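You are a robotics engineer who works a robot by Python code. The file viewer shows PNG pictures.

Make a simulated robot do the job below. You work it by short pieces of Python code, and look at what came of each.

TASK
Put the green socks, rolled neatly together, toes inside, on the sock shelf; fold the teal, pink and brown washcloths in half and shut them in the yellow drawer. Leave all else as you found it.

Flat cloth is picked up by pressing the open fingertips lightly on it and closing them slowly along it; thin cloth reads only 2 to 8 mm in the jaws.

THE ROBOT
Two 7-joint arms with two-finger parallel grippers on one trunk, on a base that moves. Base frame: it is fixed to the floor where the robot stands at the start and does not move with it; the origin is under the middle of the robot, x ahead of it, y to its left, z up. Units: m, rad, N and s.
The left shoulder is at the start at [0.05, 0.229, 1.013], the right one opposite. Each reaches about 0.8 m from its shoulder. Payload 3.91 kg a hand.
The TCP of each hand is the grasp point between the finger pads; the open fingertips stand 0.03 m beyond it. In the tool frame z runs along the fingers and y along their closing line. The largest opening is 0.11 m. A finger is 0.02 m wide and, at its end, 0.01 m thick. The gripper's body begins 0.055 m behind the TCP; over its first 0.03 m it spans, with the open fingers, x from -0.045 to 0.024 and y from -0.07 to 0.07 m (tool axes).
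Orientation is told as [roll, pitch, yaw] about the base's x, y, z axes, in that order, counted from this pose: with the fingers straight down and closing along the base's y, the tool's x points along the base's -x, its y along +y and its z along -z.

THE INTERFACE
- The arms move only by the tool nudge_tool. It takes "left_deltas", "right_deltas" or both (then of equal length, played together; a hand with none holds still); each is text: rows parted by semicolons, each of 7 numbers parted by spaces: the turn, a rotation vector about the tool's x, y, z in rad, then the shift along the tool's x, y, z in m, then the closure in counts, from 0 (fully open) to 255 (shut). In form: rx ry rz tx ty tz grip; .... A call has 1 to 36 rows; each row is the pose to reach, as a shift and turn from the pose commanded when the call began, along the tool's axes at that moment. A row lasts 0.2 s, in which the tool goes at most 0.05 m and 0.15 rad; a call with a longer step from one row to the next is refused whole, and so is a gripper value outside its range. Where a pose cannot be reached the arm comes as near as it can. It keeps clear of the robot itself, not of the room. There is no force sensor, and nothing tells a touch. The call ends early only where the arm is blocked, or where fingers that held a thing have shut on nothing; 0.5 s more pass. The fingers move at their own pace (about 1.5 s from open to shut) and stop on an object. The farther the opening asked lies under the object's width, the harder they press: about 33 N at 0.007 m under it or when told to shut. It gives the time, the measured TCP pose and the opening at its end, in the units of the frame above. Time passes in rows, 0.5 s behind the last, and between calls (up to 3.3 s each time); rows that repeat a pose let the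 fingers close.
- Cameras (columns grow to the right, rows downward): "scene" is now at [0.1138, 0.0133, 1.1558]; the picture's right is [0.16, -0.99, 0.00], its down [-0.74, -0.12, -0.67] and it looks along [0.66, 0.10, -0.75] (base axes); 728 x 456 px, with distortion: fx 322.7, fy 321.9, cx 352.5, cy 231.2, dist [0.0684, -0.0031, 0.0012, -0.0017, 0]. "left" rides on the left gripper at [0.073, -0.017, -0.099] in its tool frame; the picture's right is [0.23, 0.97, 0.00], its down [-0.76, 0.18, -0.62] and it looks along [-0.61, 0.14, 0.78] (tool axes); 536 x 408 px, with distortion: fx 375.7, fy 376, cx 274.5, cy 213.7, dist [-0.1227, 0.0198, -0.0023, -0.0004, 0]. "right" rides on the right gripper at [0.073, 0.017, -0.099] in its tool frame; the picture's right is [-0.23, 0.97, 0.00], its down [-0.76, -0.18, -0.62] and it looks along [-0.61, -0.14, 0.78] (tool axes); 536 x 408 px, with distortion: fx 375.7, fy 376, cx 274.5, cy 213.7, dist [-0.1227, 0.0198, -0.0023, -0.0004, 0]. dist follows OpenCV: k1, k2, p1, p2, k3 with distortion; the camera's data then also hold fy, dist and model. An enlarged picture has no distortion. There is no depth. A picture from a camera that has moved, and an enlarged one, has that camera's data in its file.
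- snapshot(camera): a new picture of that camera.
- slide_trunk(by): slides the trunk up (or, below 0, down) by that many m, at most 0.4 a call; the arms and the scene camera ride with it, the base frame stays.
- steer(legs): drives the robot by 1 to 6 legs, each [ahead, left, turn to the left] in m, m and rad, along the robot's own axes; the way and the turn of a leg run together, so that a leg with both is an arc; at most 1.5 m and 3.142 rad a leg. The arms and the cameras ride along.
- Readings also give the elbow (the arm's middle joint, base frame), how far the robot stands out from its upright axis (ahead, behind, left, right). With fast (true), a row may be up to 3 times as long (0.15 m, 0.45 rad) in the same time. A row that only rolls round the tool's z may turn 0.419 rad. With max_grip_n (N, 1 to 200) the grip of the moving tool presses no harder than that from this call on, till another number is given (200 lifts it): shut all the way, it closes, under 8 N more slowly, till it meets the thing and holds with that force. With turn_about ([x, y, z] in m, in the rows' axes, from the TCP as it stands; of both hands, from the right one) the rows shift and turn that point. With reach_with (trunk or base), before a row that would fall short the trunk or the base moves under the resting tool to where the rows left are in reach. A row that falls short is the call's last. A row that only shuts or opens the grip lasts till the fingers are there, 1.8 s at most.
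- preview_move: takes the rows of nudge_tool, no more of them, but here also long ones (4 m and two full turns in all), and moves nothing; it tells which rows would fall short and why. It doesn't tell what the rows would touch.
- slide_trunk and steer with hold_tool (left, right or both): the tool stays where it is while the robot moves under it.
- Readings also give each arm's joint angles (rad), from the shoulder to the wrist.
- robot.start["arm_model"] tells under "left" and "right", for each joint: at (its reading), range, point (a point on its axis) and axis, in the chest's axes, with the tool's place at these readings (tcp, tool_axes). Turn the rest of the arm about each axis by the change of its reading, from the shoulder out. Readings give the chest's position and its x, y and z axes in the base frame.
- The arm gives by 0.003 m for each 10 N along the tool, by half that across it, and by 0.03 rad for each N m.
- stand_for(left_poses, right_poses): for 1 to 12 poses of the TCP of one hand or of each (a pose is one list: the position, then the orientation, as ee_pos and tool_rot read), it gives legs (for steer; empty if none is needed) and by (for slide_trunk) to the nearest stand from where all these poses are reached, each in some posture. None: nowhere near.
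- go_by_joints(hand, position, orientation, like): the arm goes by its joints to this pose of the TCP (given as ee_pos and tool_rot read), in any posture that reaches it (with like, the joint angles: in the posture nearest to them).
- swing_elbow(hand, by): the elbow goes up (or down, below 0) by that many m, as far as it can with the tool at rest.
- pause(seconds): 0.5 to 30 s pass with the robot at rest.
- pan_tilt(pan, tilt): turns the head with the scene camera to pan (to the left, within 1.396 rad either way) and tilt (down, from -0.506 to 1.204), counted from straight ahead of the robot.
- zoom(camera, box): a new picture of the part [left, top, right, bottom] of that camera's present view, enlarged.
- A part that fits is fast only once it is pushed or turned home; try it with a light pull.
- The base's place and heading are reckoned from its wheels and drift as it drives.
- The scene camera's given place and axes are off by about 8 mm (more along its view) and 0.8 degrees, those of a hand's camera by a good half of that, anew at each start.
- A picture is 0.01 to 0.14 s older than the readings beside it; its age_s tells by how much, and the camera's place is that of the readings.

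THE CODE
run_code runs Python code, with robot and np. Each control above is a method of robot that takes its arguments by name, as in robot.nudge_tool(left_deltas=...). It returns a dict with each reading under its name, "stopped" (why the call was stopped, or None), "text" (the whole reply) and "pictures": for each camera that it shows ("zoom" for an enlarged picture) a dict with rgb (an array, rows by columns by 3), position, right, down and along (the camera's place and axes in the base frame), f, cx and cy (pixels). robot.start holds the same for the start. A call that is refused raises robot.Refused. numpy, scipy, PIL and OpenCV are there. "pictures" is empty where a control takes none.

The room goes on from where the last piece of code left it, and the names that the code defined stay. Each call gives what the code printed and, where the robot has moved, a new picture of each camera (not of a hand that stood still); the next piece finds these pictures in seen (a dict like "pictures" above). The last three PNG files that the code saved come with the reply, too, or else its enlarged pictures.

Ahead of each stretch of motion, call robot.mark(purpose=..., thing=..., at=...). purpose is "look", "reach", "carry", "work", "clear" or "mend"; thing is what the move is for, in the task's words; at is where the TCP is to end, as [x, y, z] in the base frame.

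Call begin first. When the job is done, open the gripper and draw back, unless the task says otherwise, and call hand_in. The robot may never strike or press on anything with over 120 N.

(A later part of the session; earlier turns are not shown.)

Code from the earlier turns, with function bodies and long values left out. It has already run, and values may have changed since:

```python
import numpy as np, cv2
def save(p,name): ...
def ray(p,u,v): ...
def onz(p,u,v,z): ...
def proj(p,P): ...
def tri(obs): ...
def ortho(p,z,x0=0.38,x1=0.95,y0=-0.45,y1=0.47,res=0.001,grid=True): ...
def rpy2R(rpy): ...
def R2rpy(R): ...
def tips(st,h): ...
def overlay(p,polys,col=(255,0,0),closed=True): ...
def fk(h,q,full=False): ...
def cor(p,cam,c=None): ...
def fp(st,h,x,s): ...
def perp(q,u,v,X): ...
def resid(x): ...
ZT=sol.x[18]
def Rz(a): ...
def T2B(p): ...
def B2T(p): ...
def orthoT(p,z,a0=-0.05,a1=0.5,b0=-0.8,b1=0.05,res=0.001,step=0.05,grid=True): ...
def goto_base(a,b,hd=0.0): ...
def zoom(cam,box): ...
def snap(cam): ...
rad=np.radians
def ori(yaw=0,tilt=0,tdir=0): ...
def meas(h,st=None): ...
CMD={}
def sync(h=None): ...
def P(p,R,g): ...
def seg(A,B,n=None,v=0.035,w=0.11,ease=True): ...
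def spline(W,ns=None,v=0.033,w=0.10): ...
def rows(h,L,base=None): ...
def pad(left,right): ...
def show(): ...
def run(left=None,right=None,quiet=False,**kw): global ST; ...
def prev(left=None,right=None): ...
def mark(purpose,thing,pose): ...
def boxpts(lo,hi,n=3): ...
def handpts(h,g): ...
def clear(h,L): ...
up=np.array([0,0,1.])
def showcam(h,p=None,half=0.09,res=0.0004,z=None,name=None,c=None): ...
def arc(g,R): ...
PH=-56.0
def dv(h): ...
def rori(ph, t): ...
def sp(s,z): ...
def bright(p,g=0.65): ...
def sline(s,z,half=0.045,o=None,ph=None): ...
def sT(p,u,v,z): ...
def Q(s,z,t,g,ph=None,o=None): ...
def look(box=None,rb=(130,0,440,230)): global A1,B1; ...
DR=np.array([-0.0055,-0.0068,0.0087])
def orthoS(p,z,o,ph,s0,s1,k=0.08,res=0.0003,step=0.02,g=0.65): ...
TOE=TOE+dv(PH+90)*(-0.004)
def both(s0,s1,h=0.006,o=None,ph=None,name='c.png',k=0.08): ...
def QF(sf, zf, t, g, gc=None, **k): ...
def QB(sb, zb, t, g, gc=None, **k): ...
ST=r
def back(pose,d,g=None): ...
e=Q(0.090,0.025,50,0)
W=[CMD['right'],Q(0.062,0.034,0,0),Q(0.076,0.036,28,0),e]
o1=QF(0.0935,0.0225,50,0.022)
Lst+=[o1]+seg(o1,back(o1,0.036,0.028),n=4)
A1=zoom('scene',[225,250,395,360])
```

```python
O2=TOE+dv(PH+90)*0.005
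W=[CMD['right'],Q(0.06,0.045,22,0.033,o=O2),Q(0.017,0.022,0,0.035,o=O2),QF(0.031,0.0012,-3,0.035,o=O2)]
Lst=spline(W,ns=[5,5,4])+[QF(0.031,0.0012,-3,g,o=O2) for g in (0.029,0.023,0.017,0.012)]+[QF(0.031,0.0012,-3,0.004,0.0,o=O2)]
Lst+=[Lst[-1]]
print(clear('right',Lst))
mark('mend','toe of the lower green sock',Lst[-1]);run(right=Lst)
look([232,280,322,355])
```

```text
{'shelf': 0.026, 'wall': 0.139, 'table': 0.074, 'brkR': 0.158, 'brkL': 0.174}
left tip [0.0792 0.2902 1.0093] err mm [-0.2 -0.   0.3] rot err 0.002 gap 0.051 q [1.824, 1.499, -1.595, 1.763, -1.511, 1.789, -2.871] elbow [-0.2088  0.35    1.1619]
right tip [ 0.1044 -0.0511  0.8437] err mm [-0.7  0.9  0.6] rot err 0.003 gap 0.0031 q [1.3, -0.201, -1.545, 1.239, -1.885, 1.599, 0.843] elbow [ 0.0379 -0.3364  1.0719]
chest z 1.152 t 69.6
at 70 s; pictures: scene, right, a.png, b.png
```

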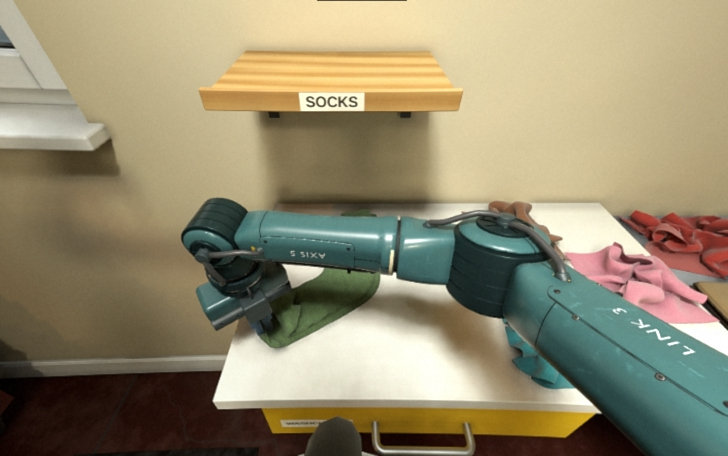

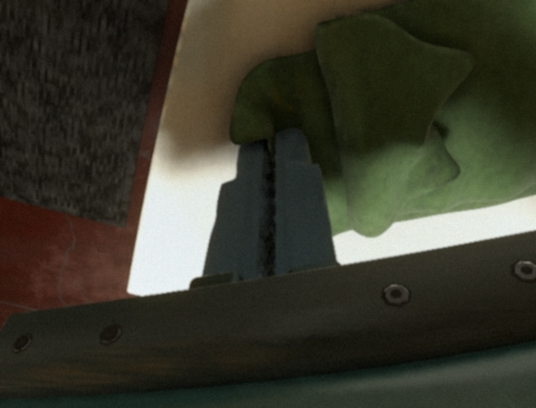

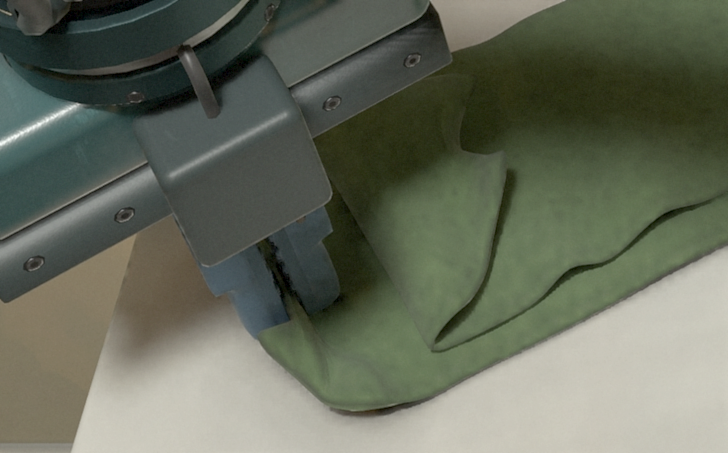

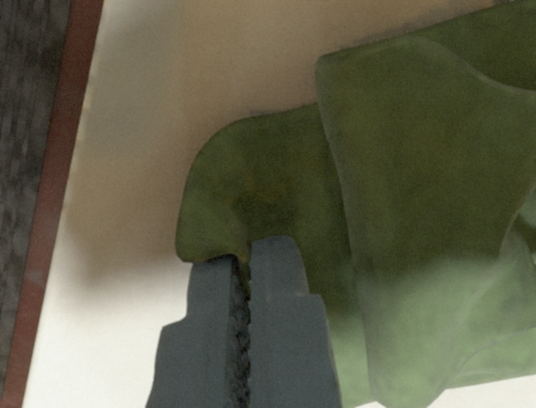

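```python
e=Q(0.079,0.024,48,0,o=O2)
W=[CMD['right'],Q(0.036,0.020,10,0,o=O2),Q(0.056,0.031,32,0,o=O2),e]
Lst=spline(W,ns=[3,4,4])
o1=QF(0.081,0.0225,48,0.016,o=O2)
Lst+=[o1]+spline([o1,QF(0.100,0.026,48,0.024,o=O2),QF(0.122,0.036,42,0.034,o=O2)],ns=[3,3])
print(clear('right',Lst))
mark('work','roll of the green socks',Lst[-1]);run(right=Lst)
look([240,260,370,350],(60,0,460,260));both(0.02,0.20)
```

```text
{'shelf': 0.045, 'wall': 0.134, 'table': 0.038, 'brkR': 0.155, 'brkL': 0.174}
left tip [0.0794 0.2901 1.0093] err mm [ 0.  -0.1  0.3] rot err 0.002 gap 0.051 q [1.824, 1.499, -1.595, 1.763, -1.511, 1.789, -2.871] elbow [-0.2078  0.3487  1.1622]
right tip [ 0.15   -0.1186  0.8888] err mm [ 0.1  0.  -0.5] rot err 0.005 gap 0.0337 q [1.112, 0.195, -1.133, 1.211, -1.414, 1.482, 0.302] elbow [ 0.0282 -0.4591  1.023 ]
chest z 1.152 t 73.8
at 74 s; pictures: scene, right, a.png, b.png, c.png
```

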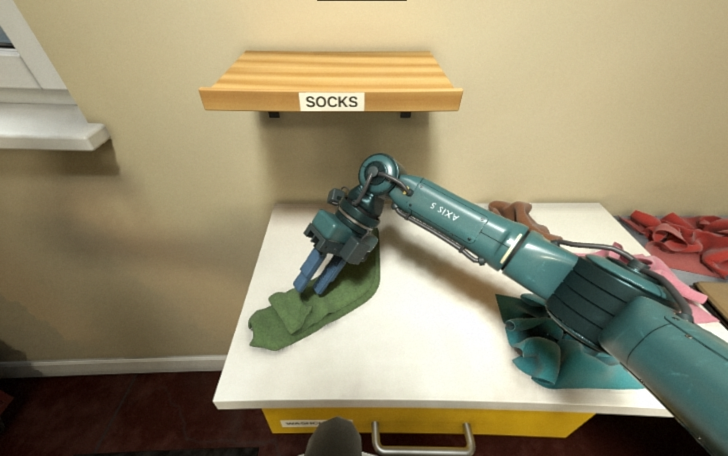

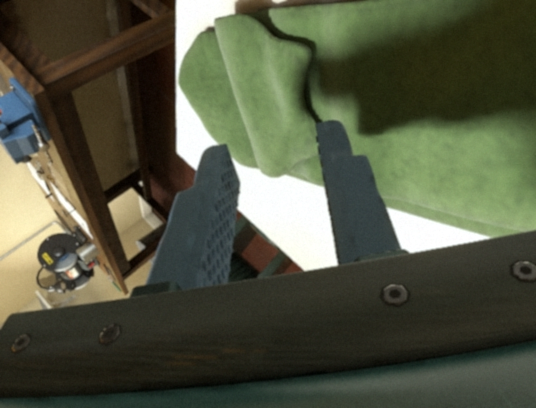

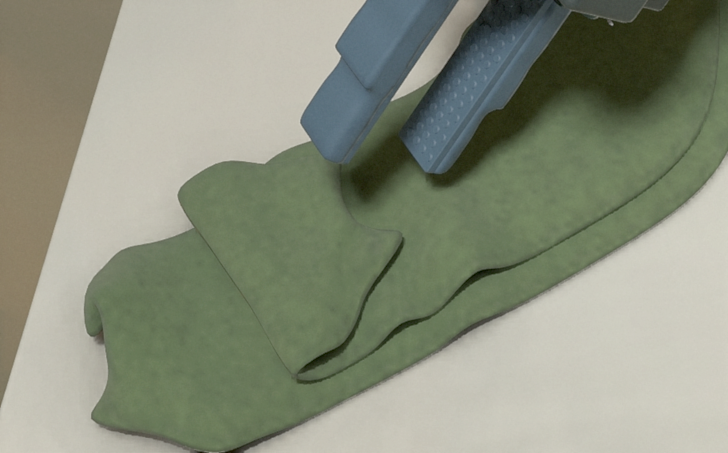

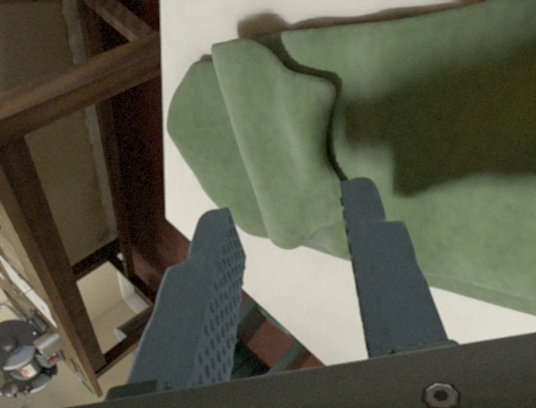

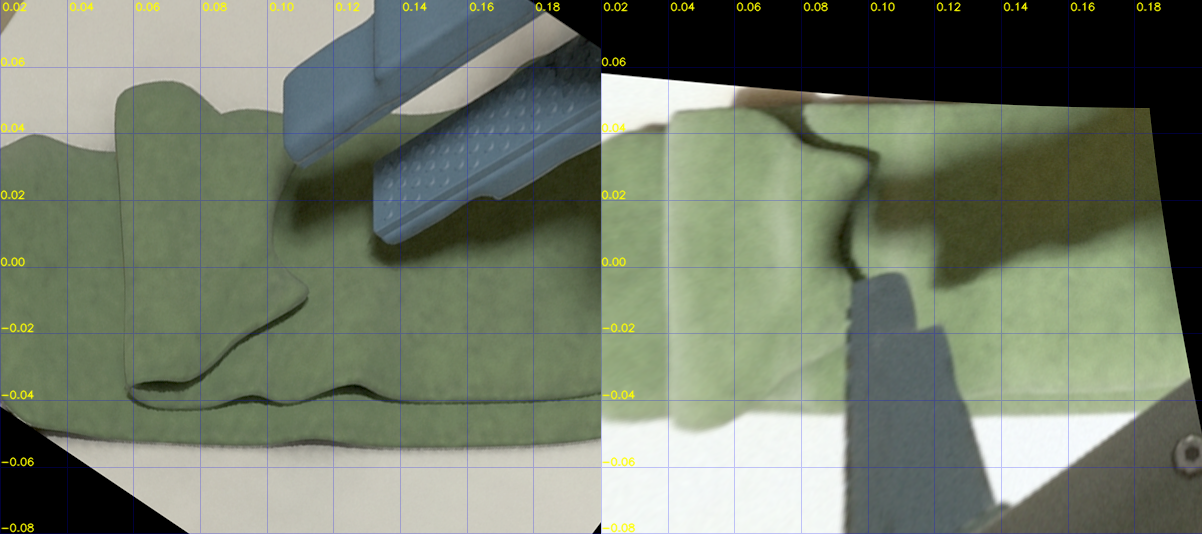

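```python
A1=zoom('scene',[232,280,332,360]);save(bright(A1),'a.png')
save(orthoS(A1,ZT+0.003,TOE-DR,PH,-0.04,0.16,0.07,0.00025),'c.png')
```

```text
at 74 s; pictures: a.png, c.png
```

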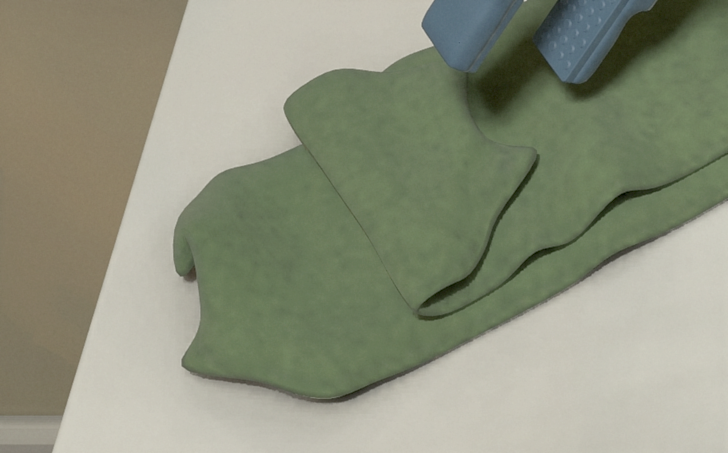

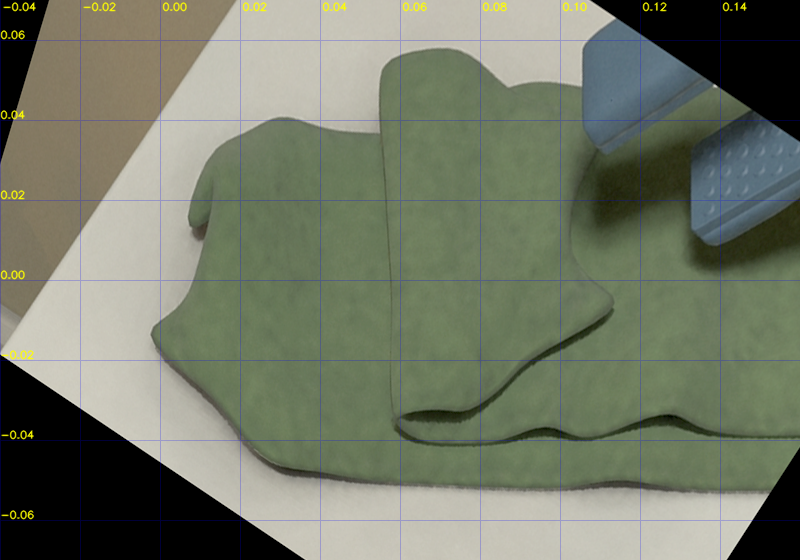

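```python
ZL=0.837
OL=TOE-DR*[1,1,0]
def LQ(s,z,k=0.0,lean=30,g=0.0,yaw=-25,o=None,ph=None):
    o=OL if o is None else o;ph=PH if ph is None else ph
    return P(o+dv(ph)*s+dv(ph+90)*k+up*(ZL+z),ori(yaw,lean,ph),g)
W=[CMD['right'],Q(0.06,0.042,22,0.036,o=O2),Q(0.020,0.024,0,0.037,o=O2),QF(0.036,0.0012,-3,0.037,o=O2)]
Rp=spline(W,ns=[4,5,4])+[QF(0.036,0.0012,-3,g,o=O2) for g in (0.030,0.024,0.018,0.012)]+[QF(0.036,0.0012,-3,0.004,0.0,o=O2)]
Rp+=[Rp[-1]]
Lp=spline([CMD['left'],LQ(-0.13,0.06)],ns=[len(Rp)])
print(clear('right',Rp),clear('left',Lp))
e=Q(0.082,0.024,48,0,o=O2)
Rq=spline([Rp[-1],Q(0.040,0.020,10,0,o=O2),Q(0.060,0.031,32,0,o=O2),e],ns=[3,4,4])
Lq=spline([Lp[-1],LQ(-0.10,0.055),LQ(-0.01,0.035),LQ(0.040,0.024)],ns=[4,6,4])
r=prev(Lp+Lq,Rp+Rq+[e]*3)
if 'every row is in reach' in r['text']:
    mark('mend','toe of the lower green sock',Rp[-1]);run(Lp,Rp,quiet=True);print('gap',ST['right_finger_gap'])
    if ST['right_finger_gap']>0.0015:
        mark('work','roll of the green socks',e);run(Lq,Rq)
    look([240,260,370,350],(60,0,460,260))
```

```text
{'shelf': 0.028, 'wall': 0.147, 'table': 0.081, 'brkR': 0.178, 'brkL': 0.172} {'shelf': 0.228, 'wall': 0.332, 'table': 0.17, 'brkR': 0.55, 'brkL': 0.386}
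every row is in reach
gap 0.0037
left tip [ 0.113  -0.0574  0.8613] err mm [ 0.5 -0.3  0.3] rot err 0.004 gap 0.0 q [1.503, 1.021, -1.861, 2.178, -1.951, 0.803, -2.306] elbow [-0.071   0.2953  1.1343]
right tip [ 0.1345 -0.096   0.8654] err mm [-0.2 -0.1 -0.6] rot err 0.005 gap 0.0037 q [1.03, 0.162, -1.122, 1.176, -1.384, 1.422, 0.239] elbow [ 0.0174 -0.4498  1.    ]
chest z 1.1519 t 81.7
at 82 s; pictures: scene, right, left, a.png, b.png
```

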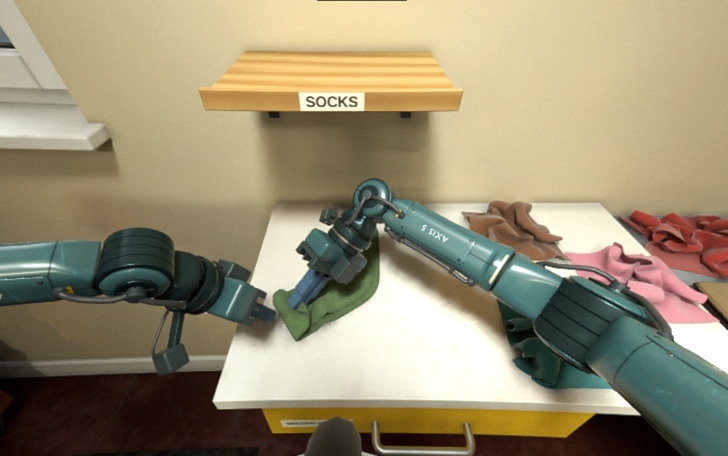

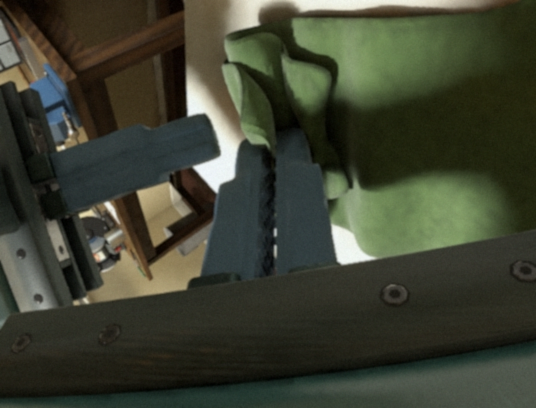

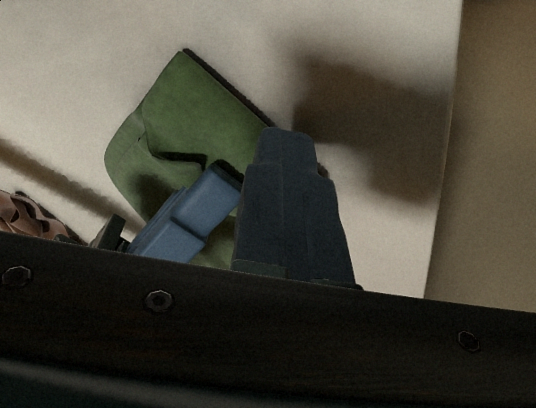

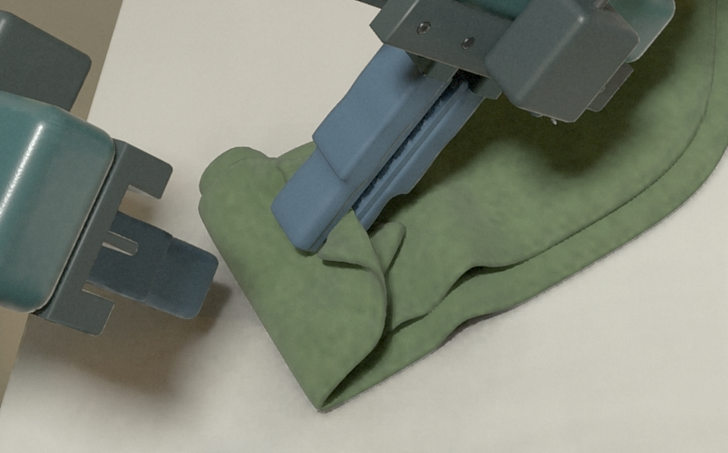

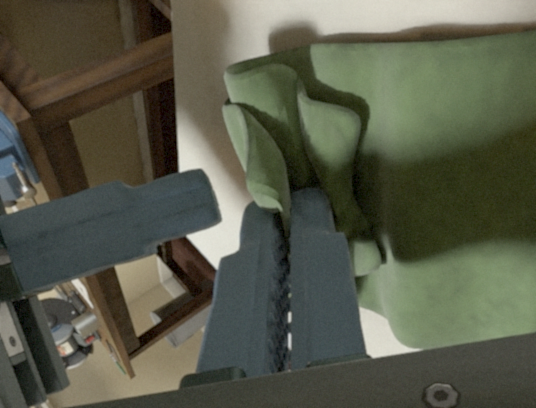

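```python
im1=orthoS(A1,ZT+0.006,TOE-DR,PH,0.0,0.14,0.07,0.00028);im2=orthoS(A1,ZT+0.028,TOE-DR,PH,0.0,0.14,0.07,0.00028)
save(np.hstack([im1,im2]),'c.png')
```

```text
at 82 s; pictures: c.png
```

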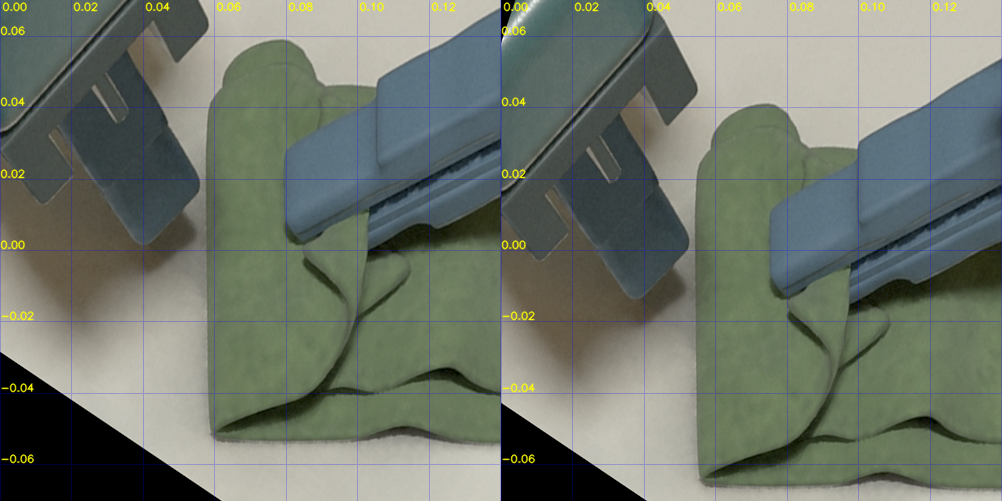

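```python
Lp=spline([CMD['left'],LQ(0.054,0.021,0.002),LQ(0.059,0.0155,0.002)],ns=[2,2])
o1=QF(0.085,0.0225,48,0.016,o=O2)
Rp=[CMD['right']]*4+[QF(0.084,0.0225,48,0.010,o=O2)]+spline([o1,QF(0.104,0.027,48,0.022,o=O2),QF(0.135,0.038,42,0.034,o=O2)],ns=[3,3])
mark('work','roll of the green socks',Rp[-1]);run(Lp,Rp)
look([240,260,370,350],(60,0,460,260))
```

```text
left tip [ 0.1253 -0.0717  0.8531] err mm [0.4 0.1 0.6] rot err 0.004 gap 0.0 q [1.482, 0.951, -1.854, 2.119, -1.967, 0.794, -2.283] elbow [-0.055   0.2818  1.1291]
right tip [ 0.1569 -0.1287  0.8904] err mm [-0.3  0.6 -0.9] rot err 0.006 gap 0.0337 q [1.121, 0.209, -1.127, 1.196, -1.4, 1.496, 0.279] elbow [ 0.0286 -0.4643  1.026 ]
chest z 1.1519 t 84.4
at 84 s; pictures: scene, right, left, a.png, b.png
```

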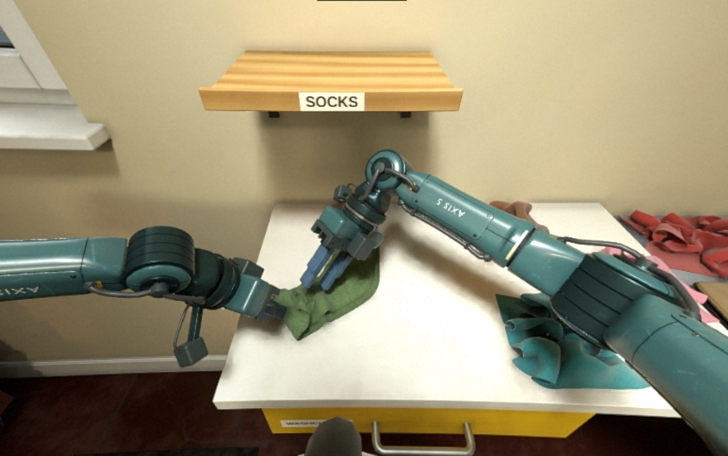

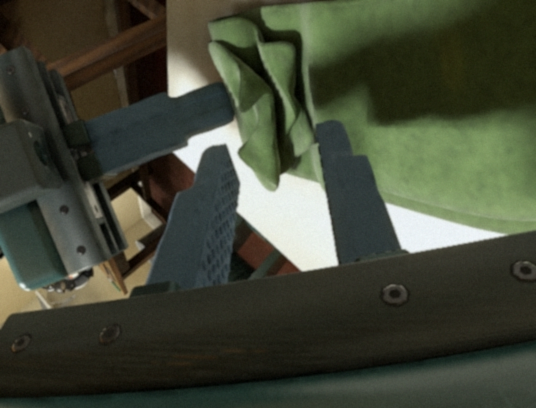

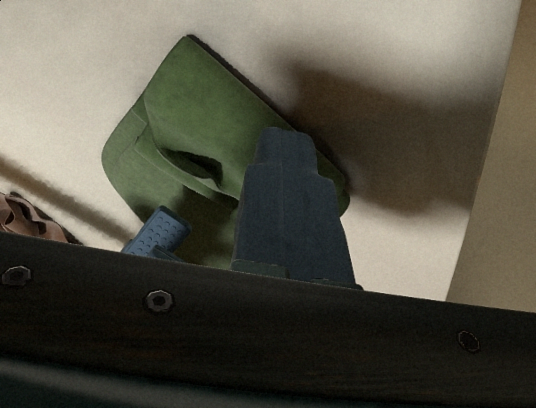

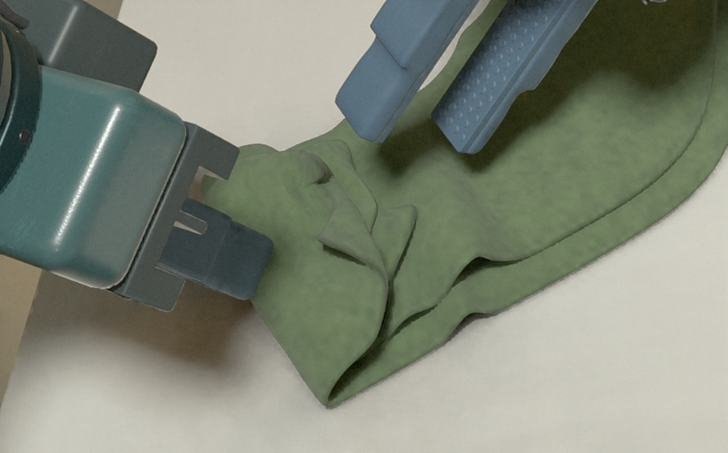

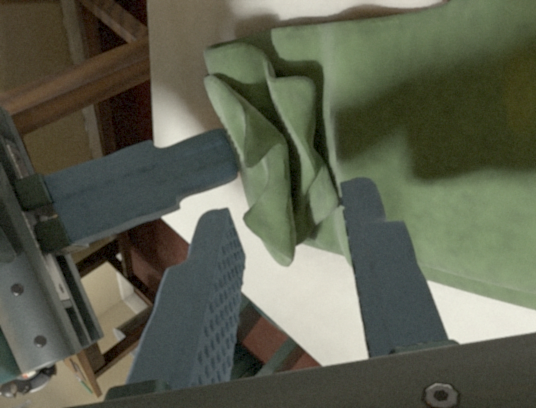

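```python
save(bright(zoom('left',[90,20,370,240]),0.55),'b.png')
A1=zoom('scene',[262,275,342,345]);save(bright(A1),'a.png')
both(0.03,0.17,0.012)
```

```text
at 84 s; pictures: b.png, a.png, c.png
```

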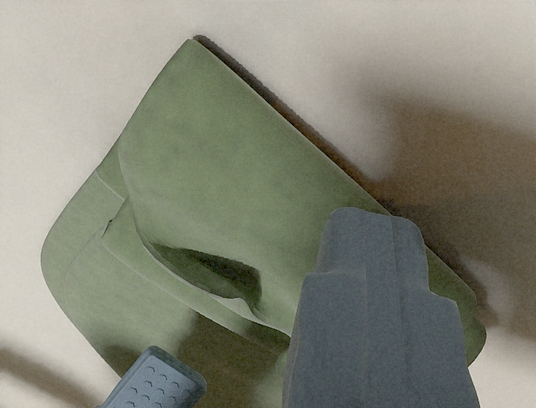

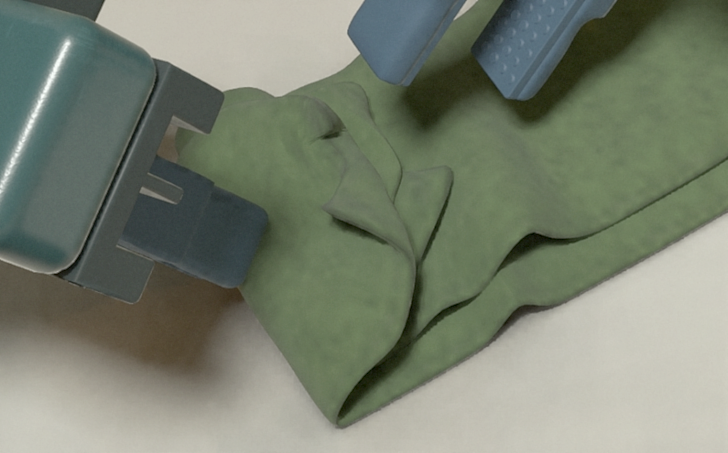

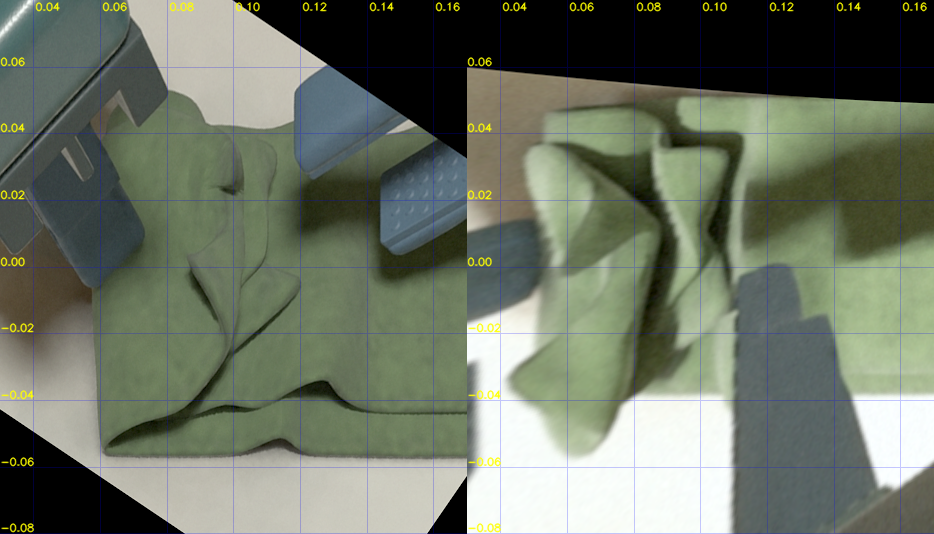

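```python
Lp=spline([CMD['left'],LQ(0.075,0.022,0.004),LQ(0.103,0.020,0.004),LQ(0.092,0.050,0.004),LQ(-0.03,0.075),LQ(-0.13,0.065)],ns=[2,4,3,5,5])
Rp=[CMD['right']]*9+spline([CMD['right'],Q(0.100,0.047,22,0.034),Q(0.068,0.034,-8,0.032)],ns=[6,6])
print(clear('right',Rp),clear('left',Lp))
mark('work','roll of the green socks',Rp[-1]);run(Lp,Rp)
look([250,270,360,345],(100,0,460,260));both(0.03,0.17,0.010)
```

```text
{'shelf': 0.017, 'wall': 0.127, 'table': 0.074, 'brkR': 0.145, 'brkL': 0.173} {'shelf': 0.109, 'wall': 0.255, 'table': 0.069, 'brkR': 0.342, 'brkL': 0.254}
left tip [0.0175 0.0832 0.9027] err mm [ 0.  -0.7  0.7] rot err 0.006 gap 0.0 q [1.543, 1.737, -1.803, 2.421, -1.588, 0.897, -2.946] elbow [-0.281   0.3501  1.1489]
right tip [ 0.1225 -0.0868  0.8749] err mm [-0.2  0.3 -1.1] rot err 0.003 gap 0.0337 q [1.374, -0.133, -1.534, 1.318, -1.868, 1.686, 0.846] elbow [ 0.048  -0.3567  1.094 ]
chest z 1.1525 t 89.1
at 89 s; pictures: scene, right, left, a.png, b.png, c.png
```

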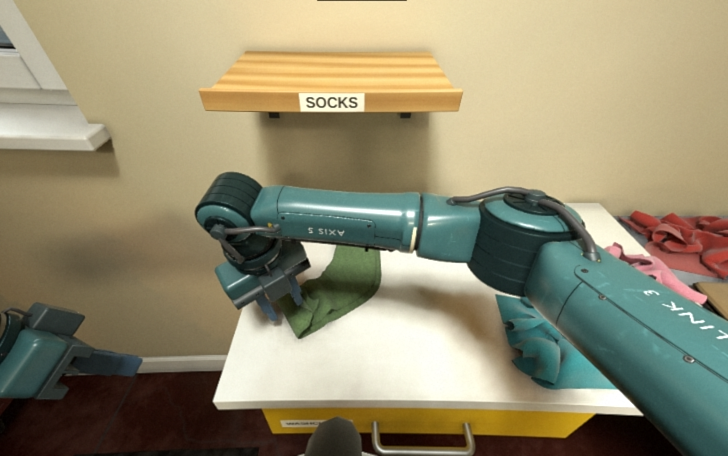

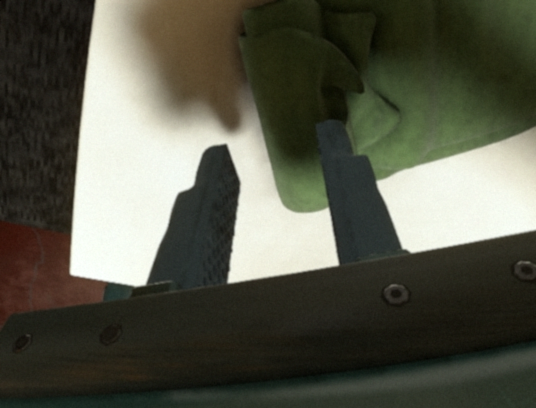

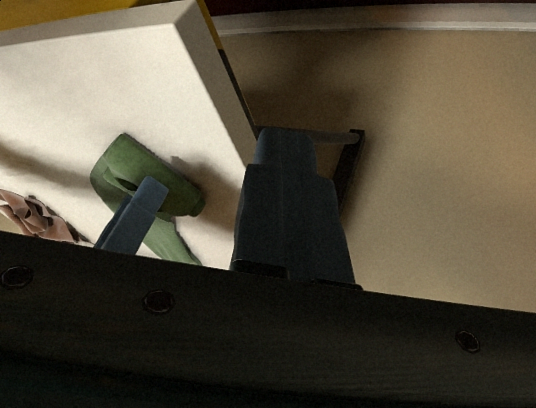

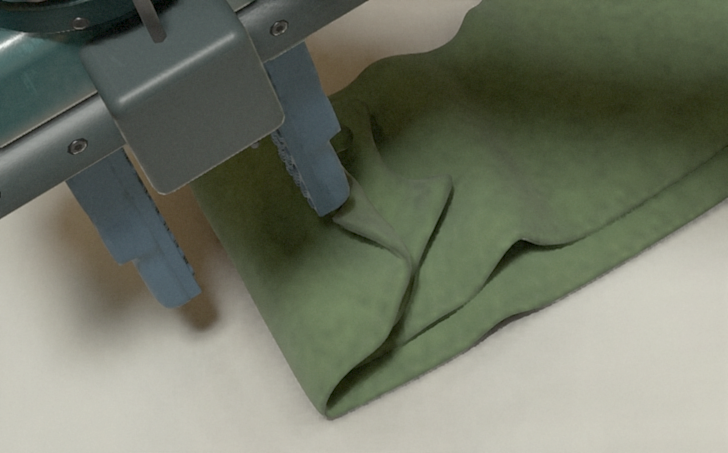

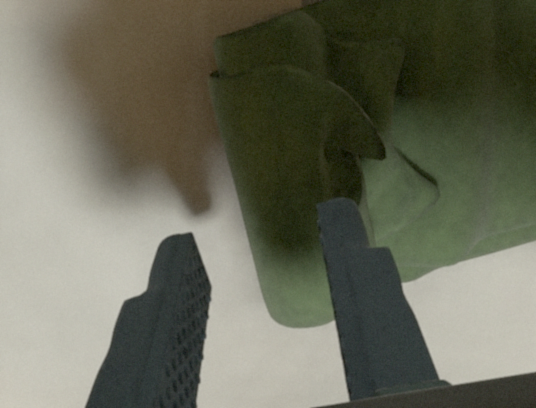

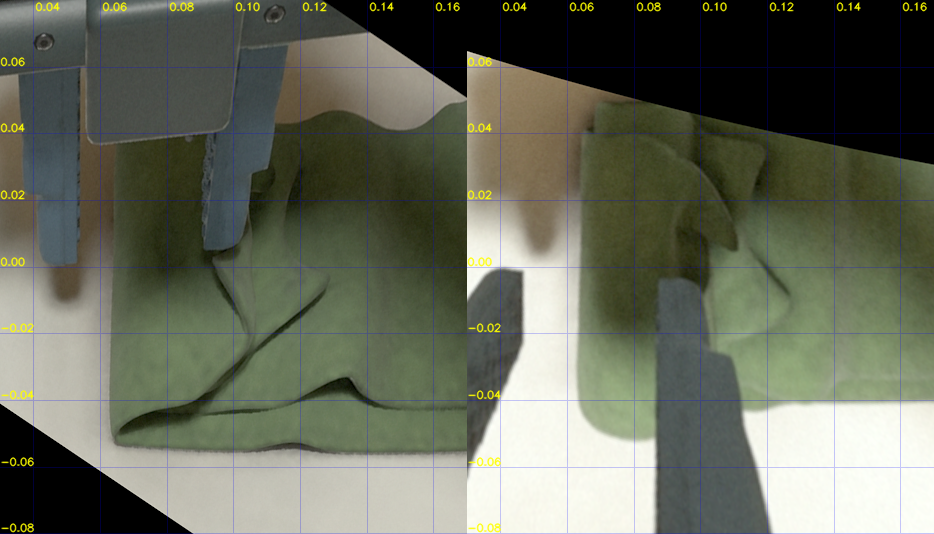

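```python
Lst=spline([CMD['right'],QF(0.089,0.020,-11,0.032),QF(0.089,0.0078,-11,0.032)],ns=[2,2])+[QF(0.089,0.0078,-11,g) for g in (0.026,0.020,0.014)]+[QF(0.089,0.0078,-11,0.007,0.0)]
Lst+=[Lst[-1]]
mark('work','roll of the green socks',Lst[-1]);run(right=Lst,quiet=True);print('gap',ST['right_finger_gap'])
save(bright(zoom('scene',[250,270,360,345])),'c.png')
e=Q(0.153,0.028,48,0)
Lst=spline([CMD['right'],Q(0.090,0.023,-3,0),Q(0.113,0.043,18,0),Q(0.138,0.042,37,0),e],ns=[2,4,4,3])
print(clear('right',Lst))
if ST['right_finger_gap']>0.003:
    mark('work','roll of the green socks',e);run(right=Lst)
look([280,250,400,330],(60,0,460,260))
```

```text
gap 0.0068
{'shelf': 0.016, 'wall': 0.109, 'table': 0.042, 'brkR': 0.122, 'brkL': 0.175}
left tip [0.0176 0.0831 0.9028] err mm [ 0.1 -0.7  0.8] rot err 0.006 gap 0.0 q [1.543, 1.737, -1.803, 2.421, -1.588, 0.897, -2.946] elbow [-0.2809  0.3511  1.149 ]
right tip [ 0.1696 -0.1574  0.8698] err mm [-0.6  0.2 -0.2] rot err 0.005 gap 0.0065 q [1.077, 0.246, -1.108, 1.08, -1.312, 1.51, 0.101] elbow [ 0.0213 -0.4757  1.0161]
chest z 1.1525 t 94.4
at 94 s; pictures: scene, right, c.png, a.png, b.png
```

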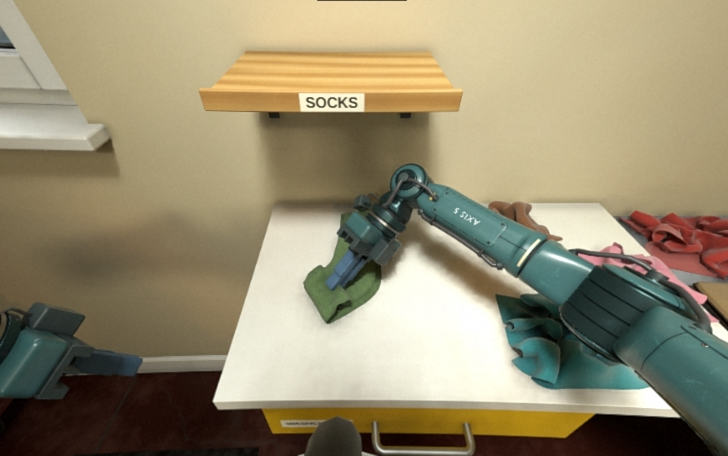

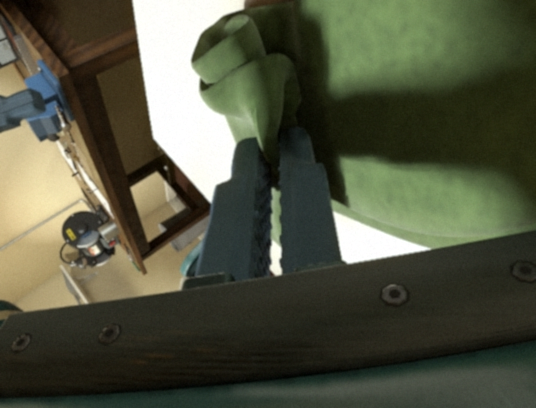

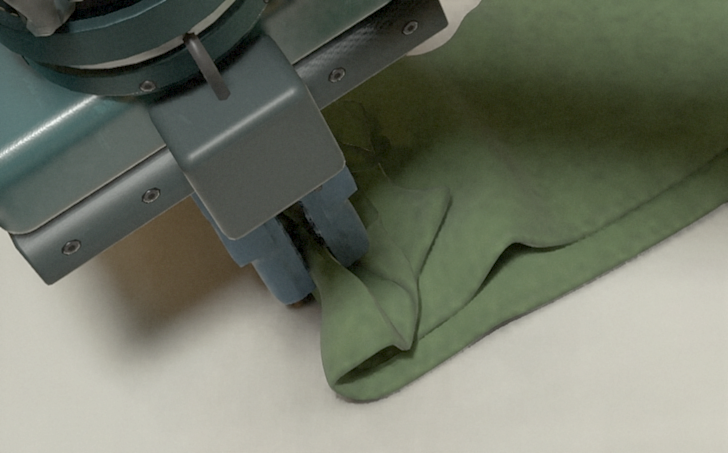

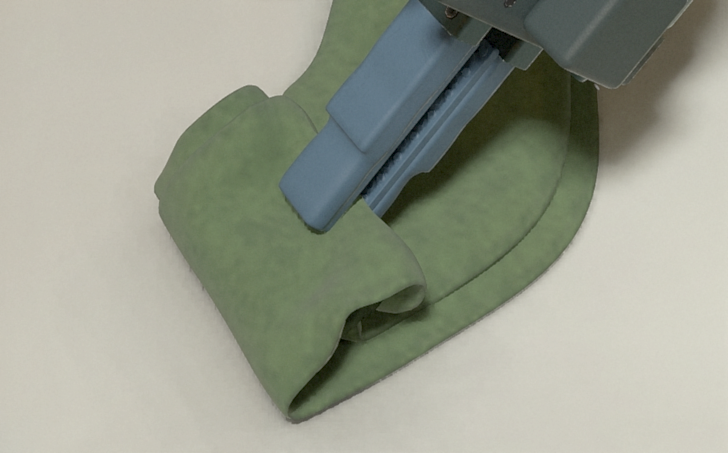

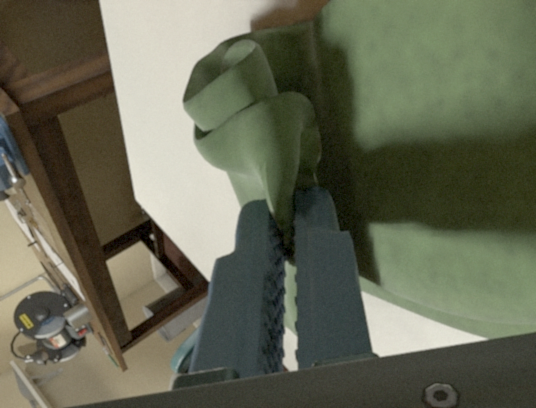

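```python
o1=QF(0.157,0.0245,48,0.018)
Rp=[o1]+spline([o1,QF(0.174,0.029,48,0.024),QF(0.196,0.040,48,0.036)],ns=[3,3])
print(clear('right',Rp))
mark('work','roll of the green socks',Rp[-1]);run(right=Rp)
look([280,230,410,330],(60,0,460,260))
save(orthoT(A1,ZT+0.008,0.06,0.34,-0.30,-0.02,0.0004,0.02),'c.png')
```

```text
{'shelf': 0.055, 'wall': 0.092, 'table': 0.045, 'brkR': 0.101, 'brkL': 0.199}
left tip [0.0176 0.0831 0.9027] err mm [ 0.1 -0.7  0.7] rot err 0.006 gap 0.0 q [1.543, 1.737, -1.803, 2.421, -1.588, 0.897, -2.946] elbow [-0.2809  0.3511  1.149 ]
right tip [ 0.1874 -0.1834  0.8948] err mm [-0.1 -0.1 -0.6] rot err 0.002 gap 0.036 q [1.131, 0.271, -1.084, 1.033, -1.278, 1.583, 0.077] elbow [ 0.0265 -0.4834  1.032 ]
chest z 1.1525 t 96.3
at 97 s; pictures: scene, right, a.png, b.png, c.png
```

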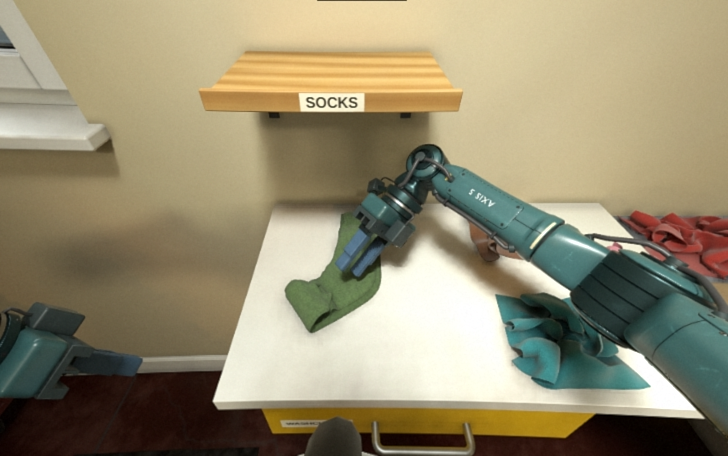

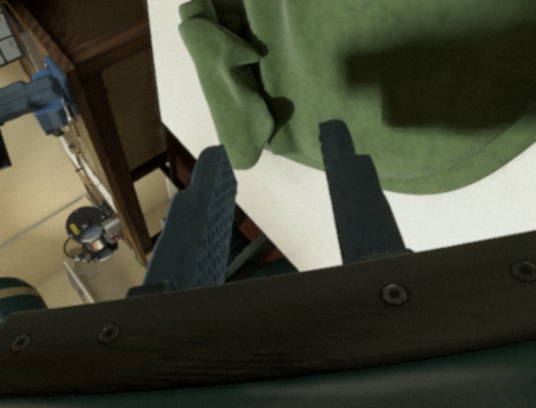

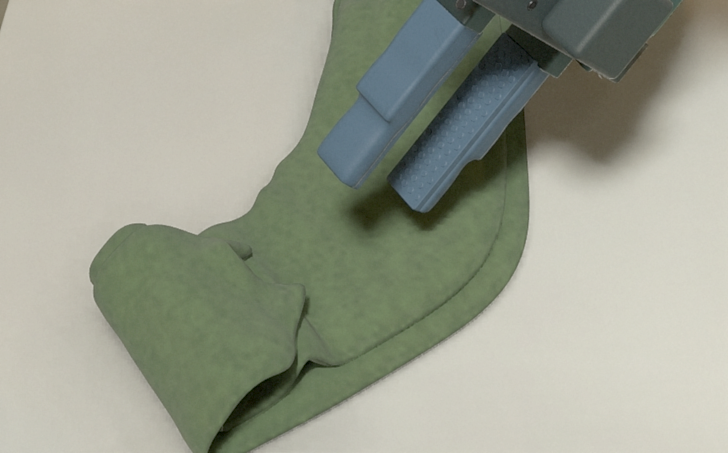

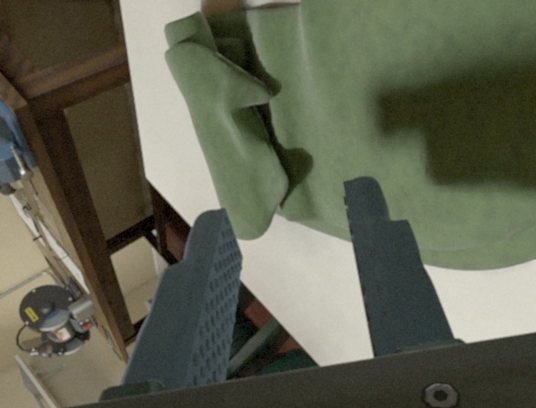

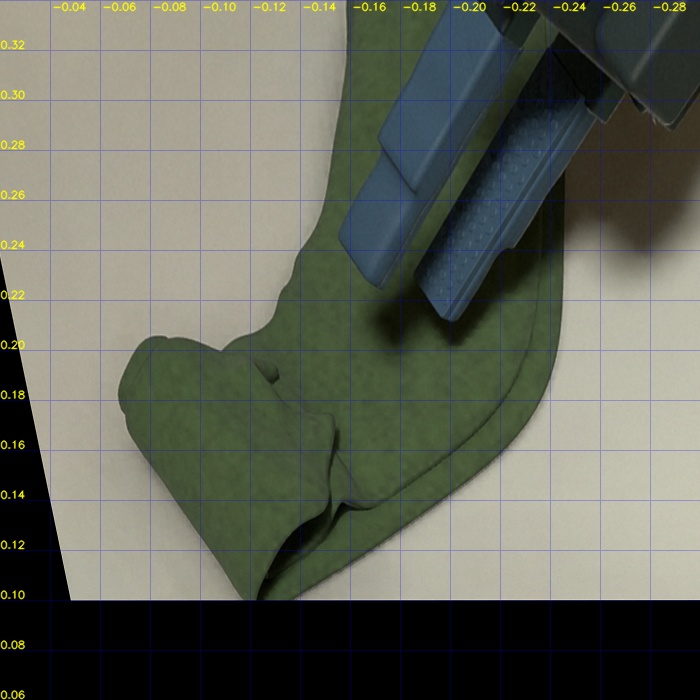

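```python
A1=zoom('scene',[270,255,390,345]);save(bright(A1),'a.png')
save(orthoS(A1,ZT+0.008,TOE-DR,PH,0.04,0.26,0.08,0.00028),'c.png')
```

```text
at 97 s; pictures: a.png, c.png
```

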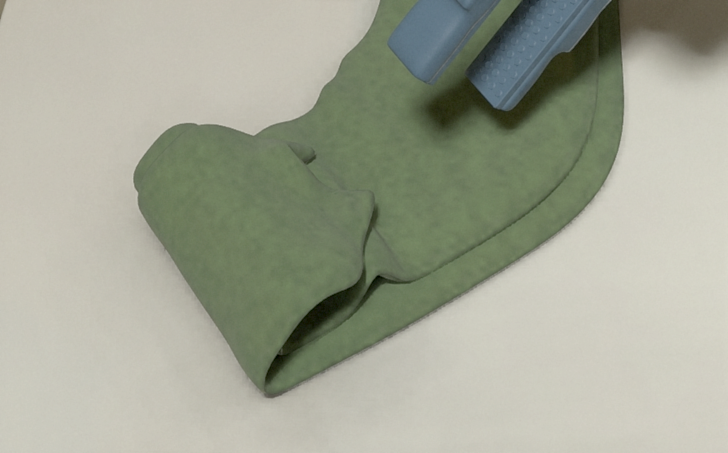

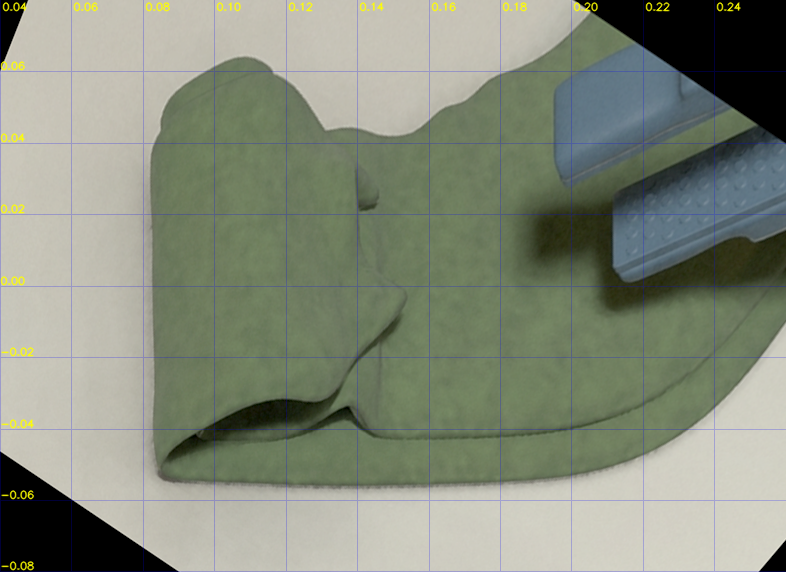

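```python
W=[CMD['right'],Q(0.125,0.054,42,0.045),Q(0.108,0.044,18,0.07),Q(0.117,0.026,0,0.08),QB(0.079,0.003,-3,0.08)]
Lst=spline(W,ns=[4,4,4,3])+[QB(0.079,0.0075-(g+.01)*np.sin(rad(t)),-t,g) for g,t in ((0.072,3.2),(0.064,3.5),(0.056,3.8),(0.048,4.2),(0.040,4.6),(0.033,5))]
print(clear('right',Lst))
mark('work','roll of the green socks',Lst[-1]);run(right=Lst)
look([270,255,390,345],(100,0,460,260))
```

```text
{'shelf': 0.015, 'wall': 0.104, 'table': 0.07, 'brkR': 0.114, 'brkL': 0.175}
left tip [0.0176 0.0832 0.9027] err mm [ 0.1 -0.6  0.7] rot err 0.006 gap 0.0 q [1.543, 1.737, -1.803, 2.421, -1.588, 0.897, -2.944] elbow [-0.2809  0.3511  1.149 ]
right tip [ 0.1379 -0.1092  0.8464] err mm [-0.2  0.7 -0.8] rot err 0.005 gap 0.0313 q [1.339, -0.044, -1.564, 1.328, -1.859, 1.59, 0.784] elbow [ 0.0498 -0.384   1.0821]
chest z 1.1525 t 101.1
at 101 s; pictures: scene, right, a.png, b.png
```

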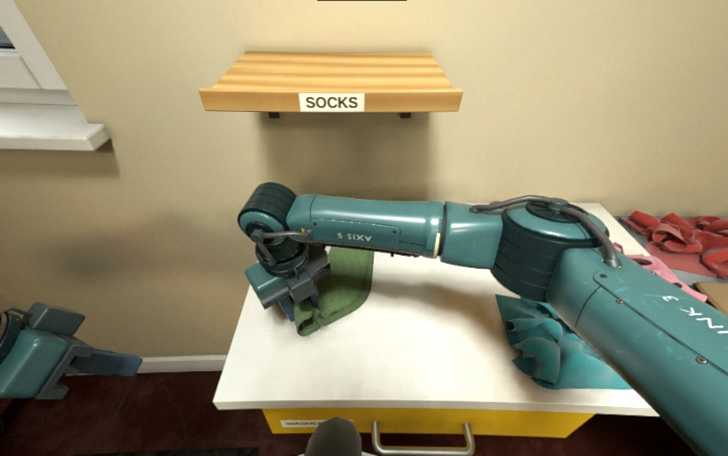

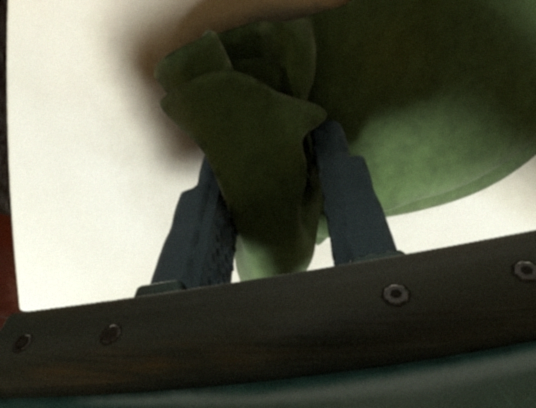

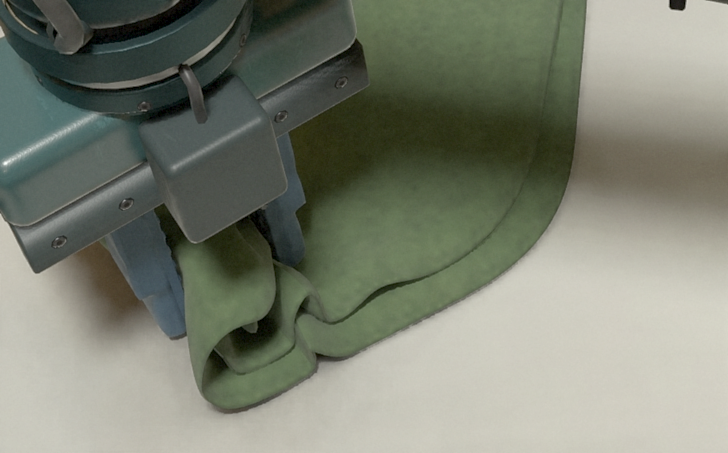

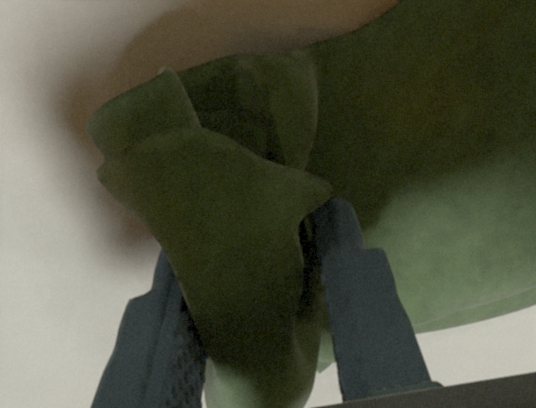

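```python
save(bright(zoom('scene',[280,295,345,345]),0.55),'a.png')
A1=zoom('scene',[270,235,400,345])
save(orthoS(A1,ZT+0.004,TOE-DR,PH,0.04,0.26,0.08,0.00028),'c.png')
save(bright(zoom('left',[70,100,270,260]),0.55),'b.png')
```

```text
at 101 s; pictures: a.png, c.png, b.png
```

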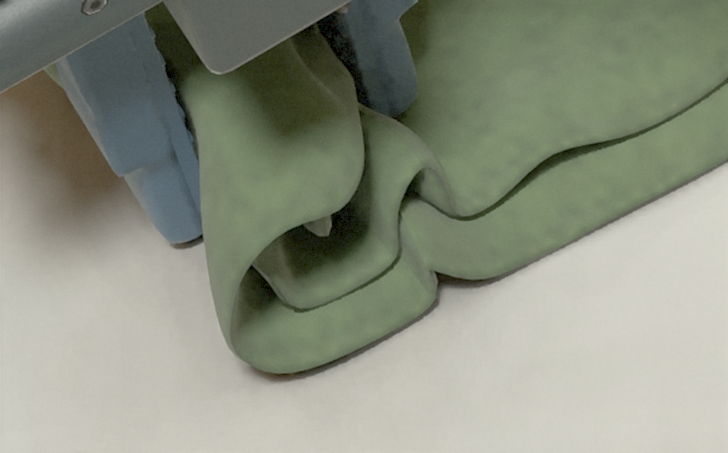

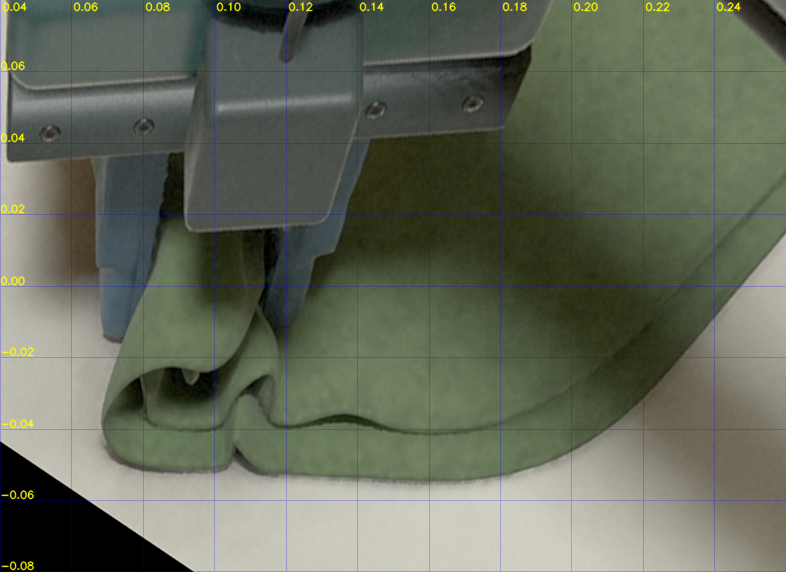

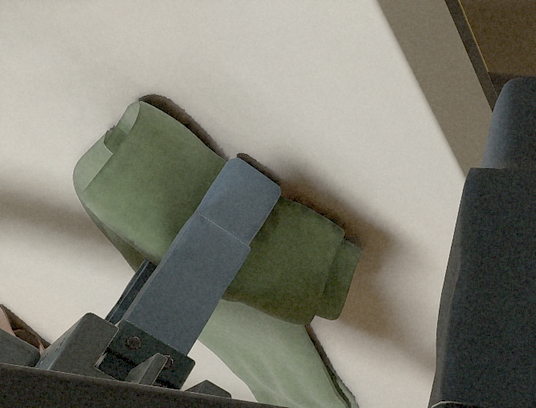

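```python
c=0.095
Lst=[Q(c+.001,0.006,-7,0.037),Q(c+.001,0.012,-10,0.038),Q(c+.001,0.016,-10,0.036),Q(c,0.016,-10,0.026),Q(c-.001,0.016,-10,0.016),Q(c-.002,0.016,-10,0.0)]
Lst+=[Lst[-1]]
mark('work','roll of the green socks',Lst[-1]);run(right=Lst,quiet=True);print('gap',ST['right_finger_gap'])
save(bright(zoom('scene',[270,280,360,345]),0.55),'c.png')
if ST['right_finger_gap']>0.003:
    Lst=spline([CMD['right'],Q(0.07,0.026,-10,0),Q(0.030,0.028,-10,0)],ns=[3,4])
    mark('work','roll of the green socks',Lst[-1]);run(right=Lst)
look([235,275,365,365],(100,0,460,260))
```

```text
gap 0.0082
left tip [0.0176 0.0831 0.9026] err mm [ 0.1 -0.7  0.6] rot err 0.006 gap 0.0 q [1.545, 1.737, -1.801, 2.423, -1.585, 0.901, -2.944] elbow [-0.2809  0.3503  1.148 ]
right tip [ 0.1016 -0.0557  0.8695] err mm [ 0.1 -0.1 -0.5] rot err 0.003 gap 0.0082 q [1.372, -0.251, -1.569, 1.248, -1.878, 1.7, 0.899] elbow [ 0.0383 -0.3206  1.094 ]
chest z 1.1517 t 105.0
at 105 s; pictures: scene, right, c.png, a.png, b.png
```

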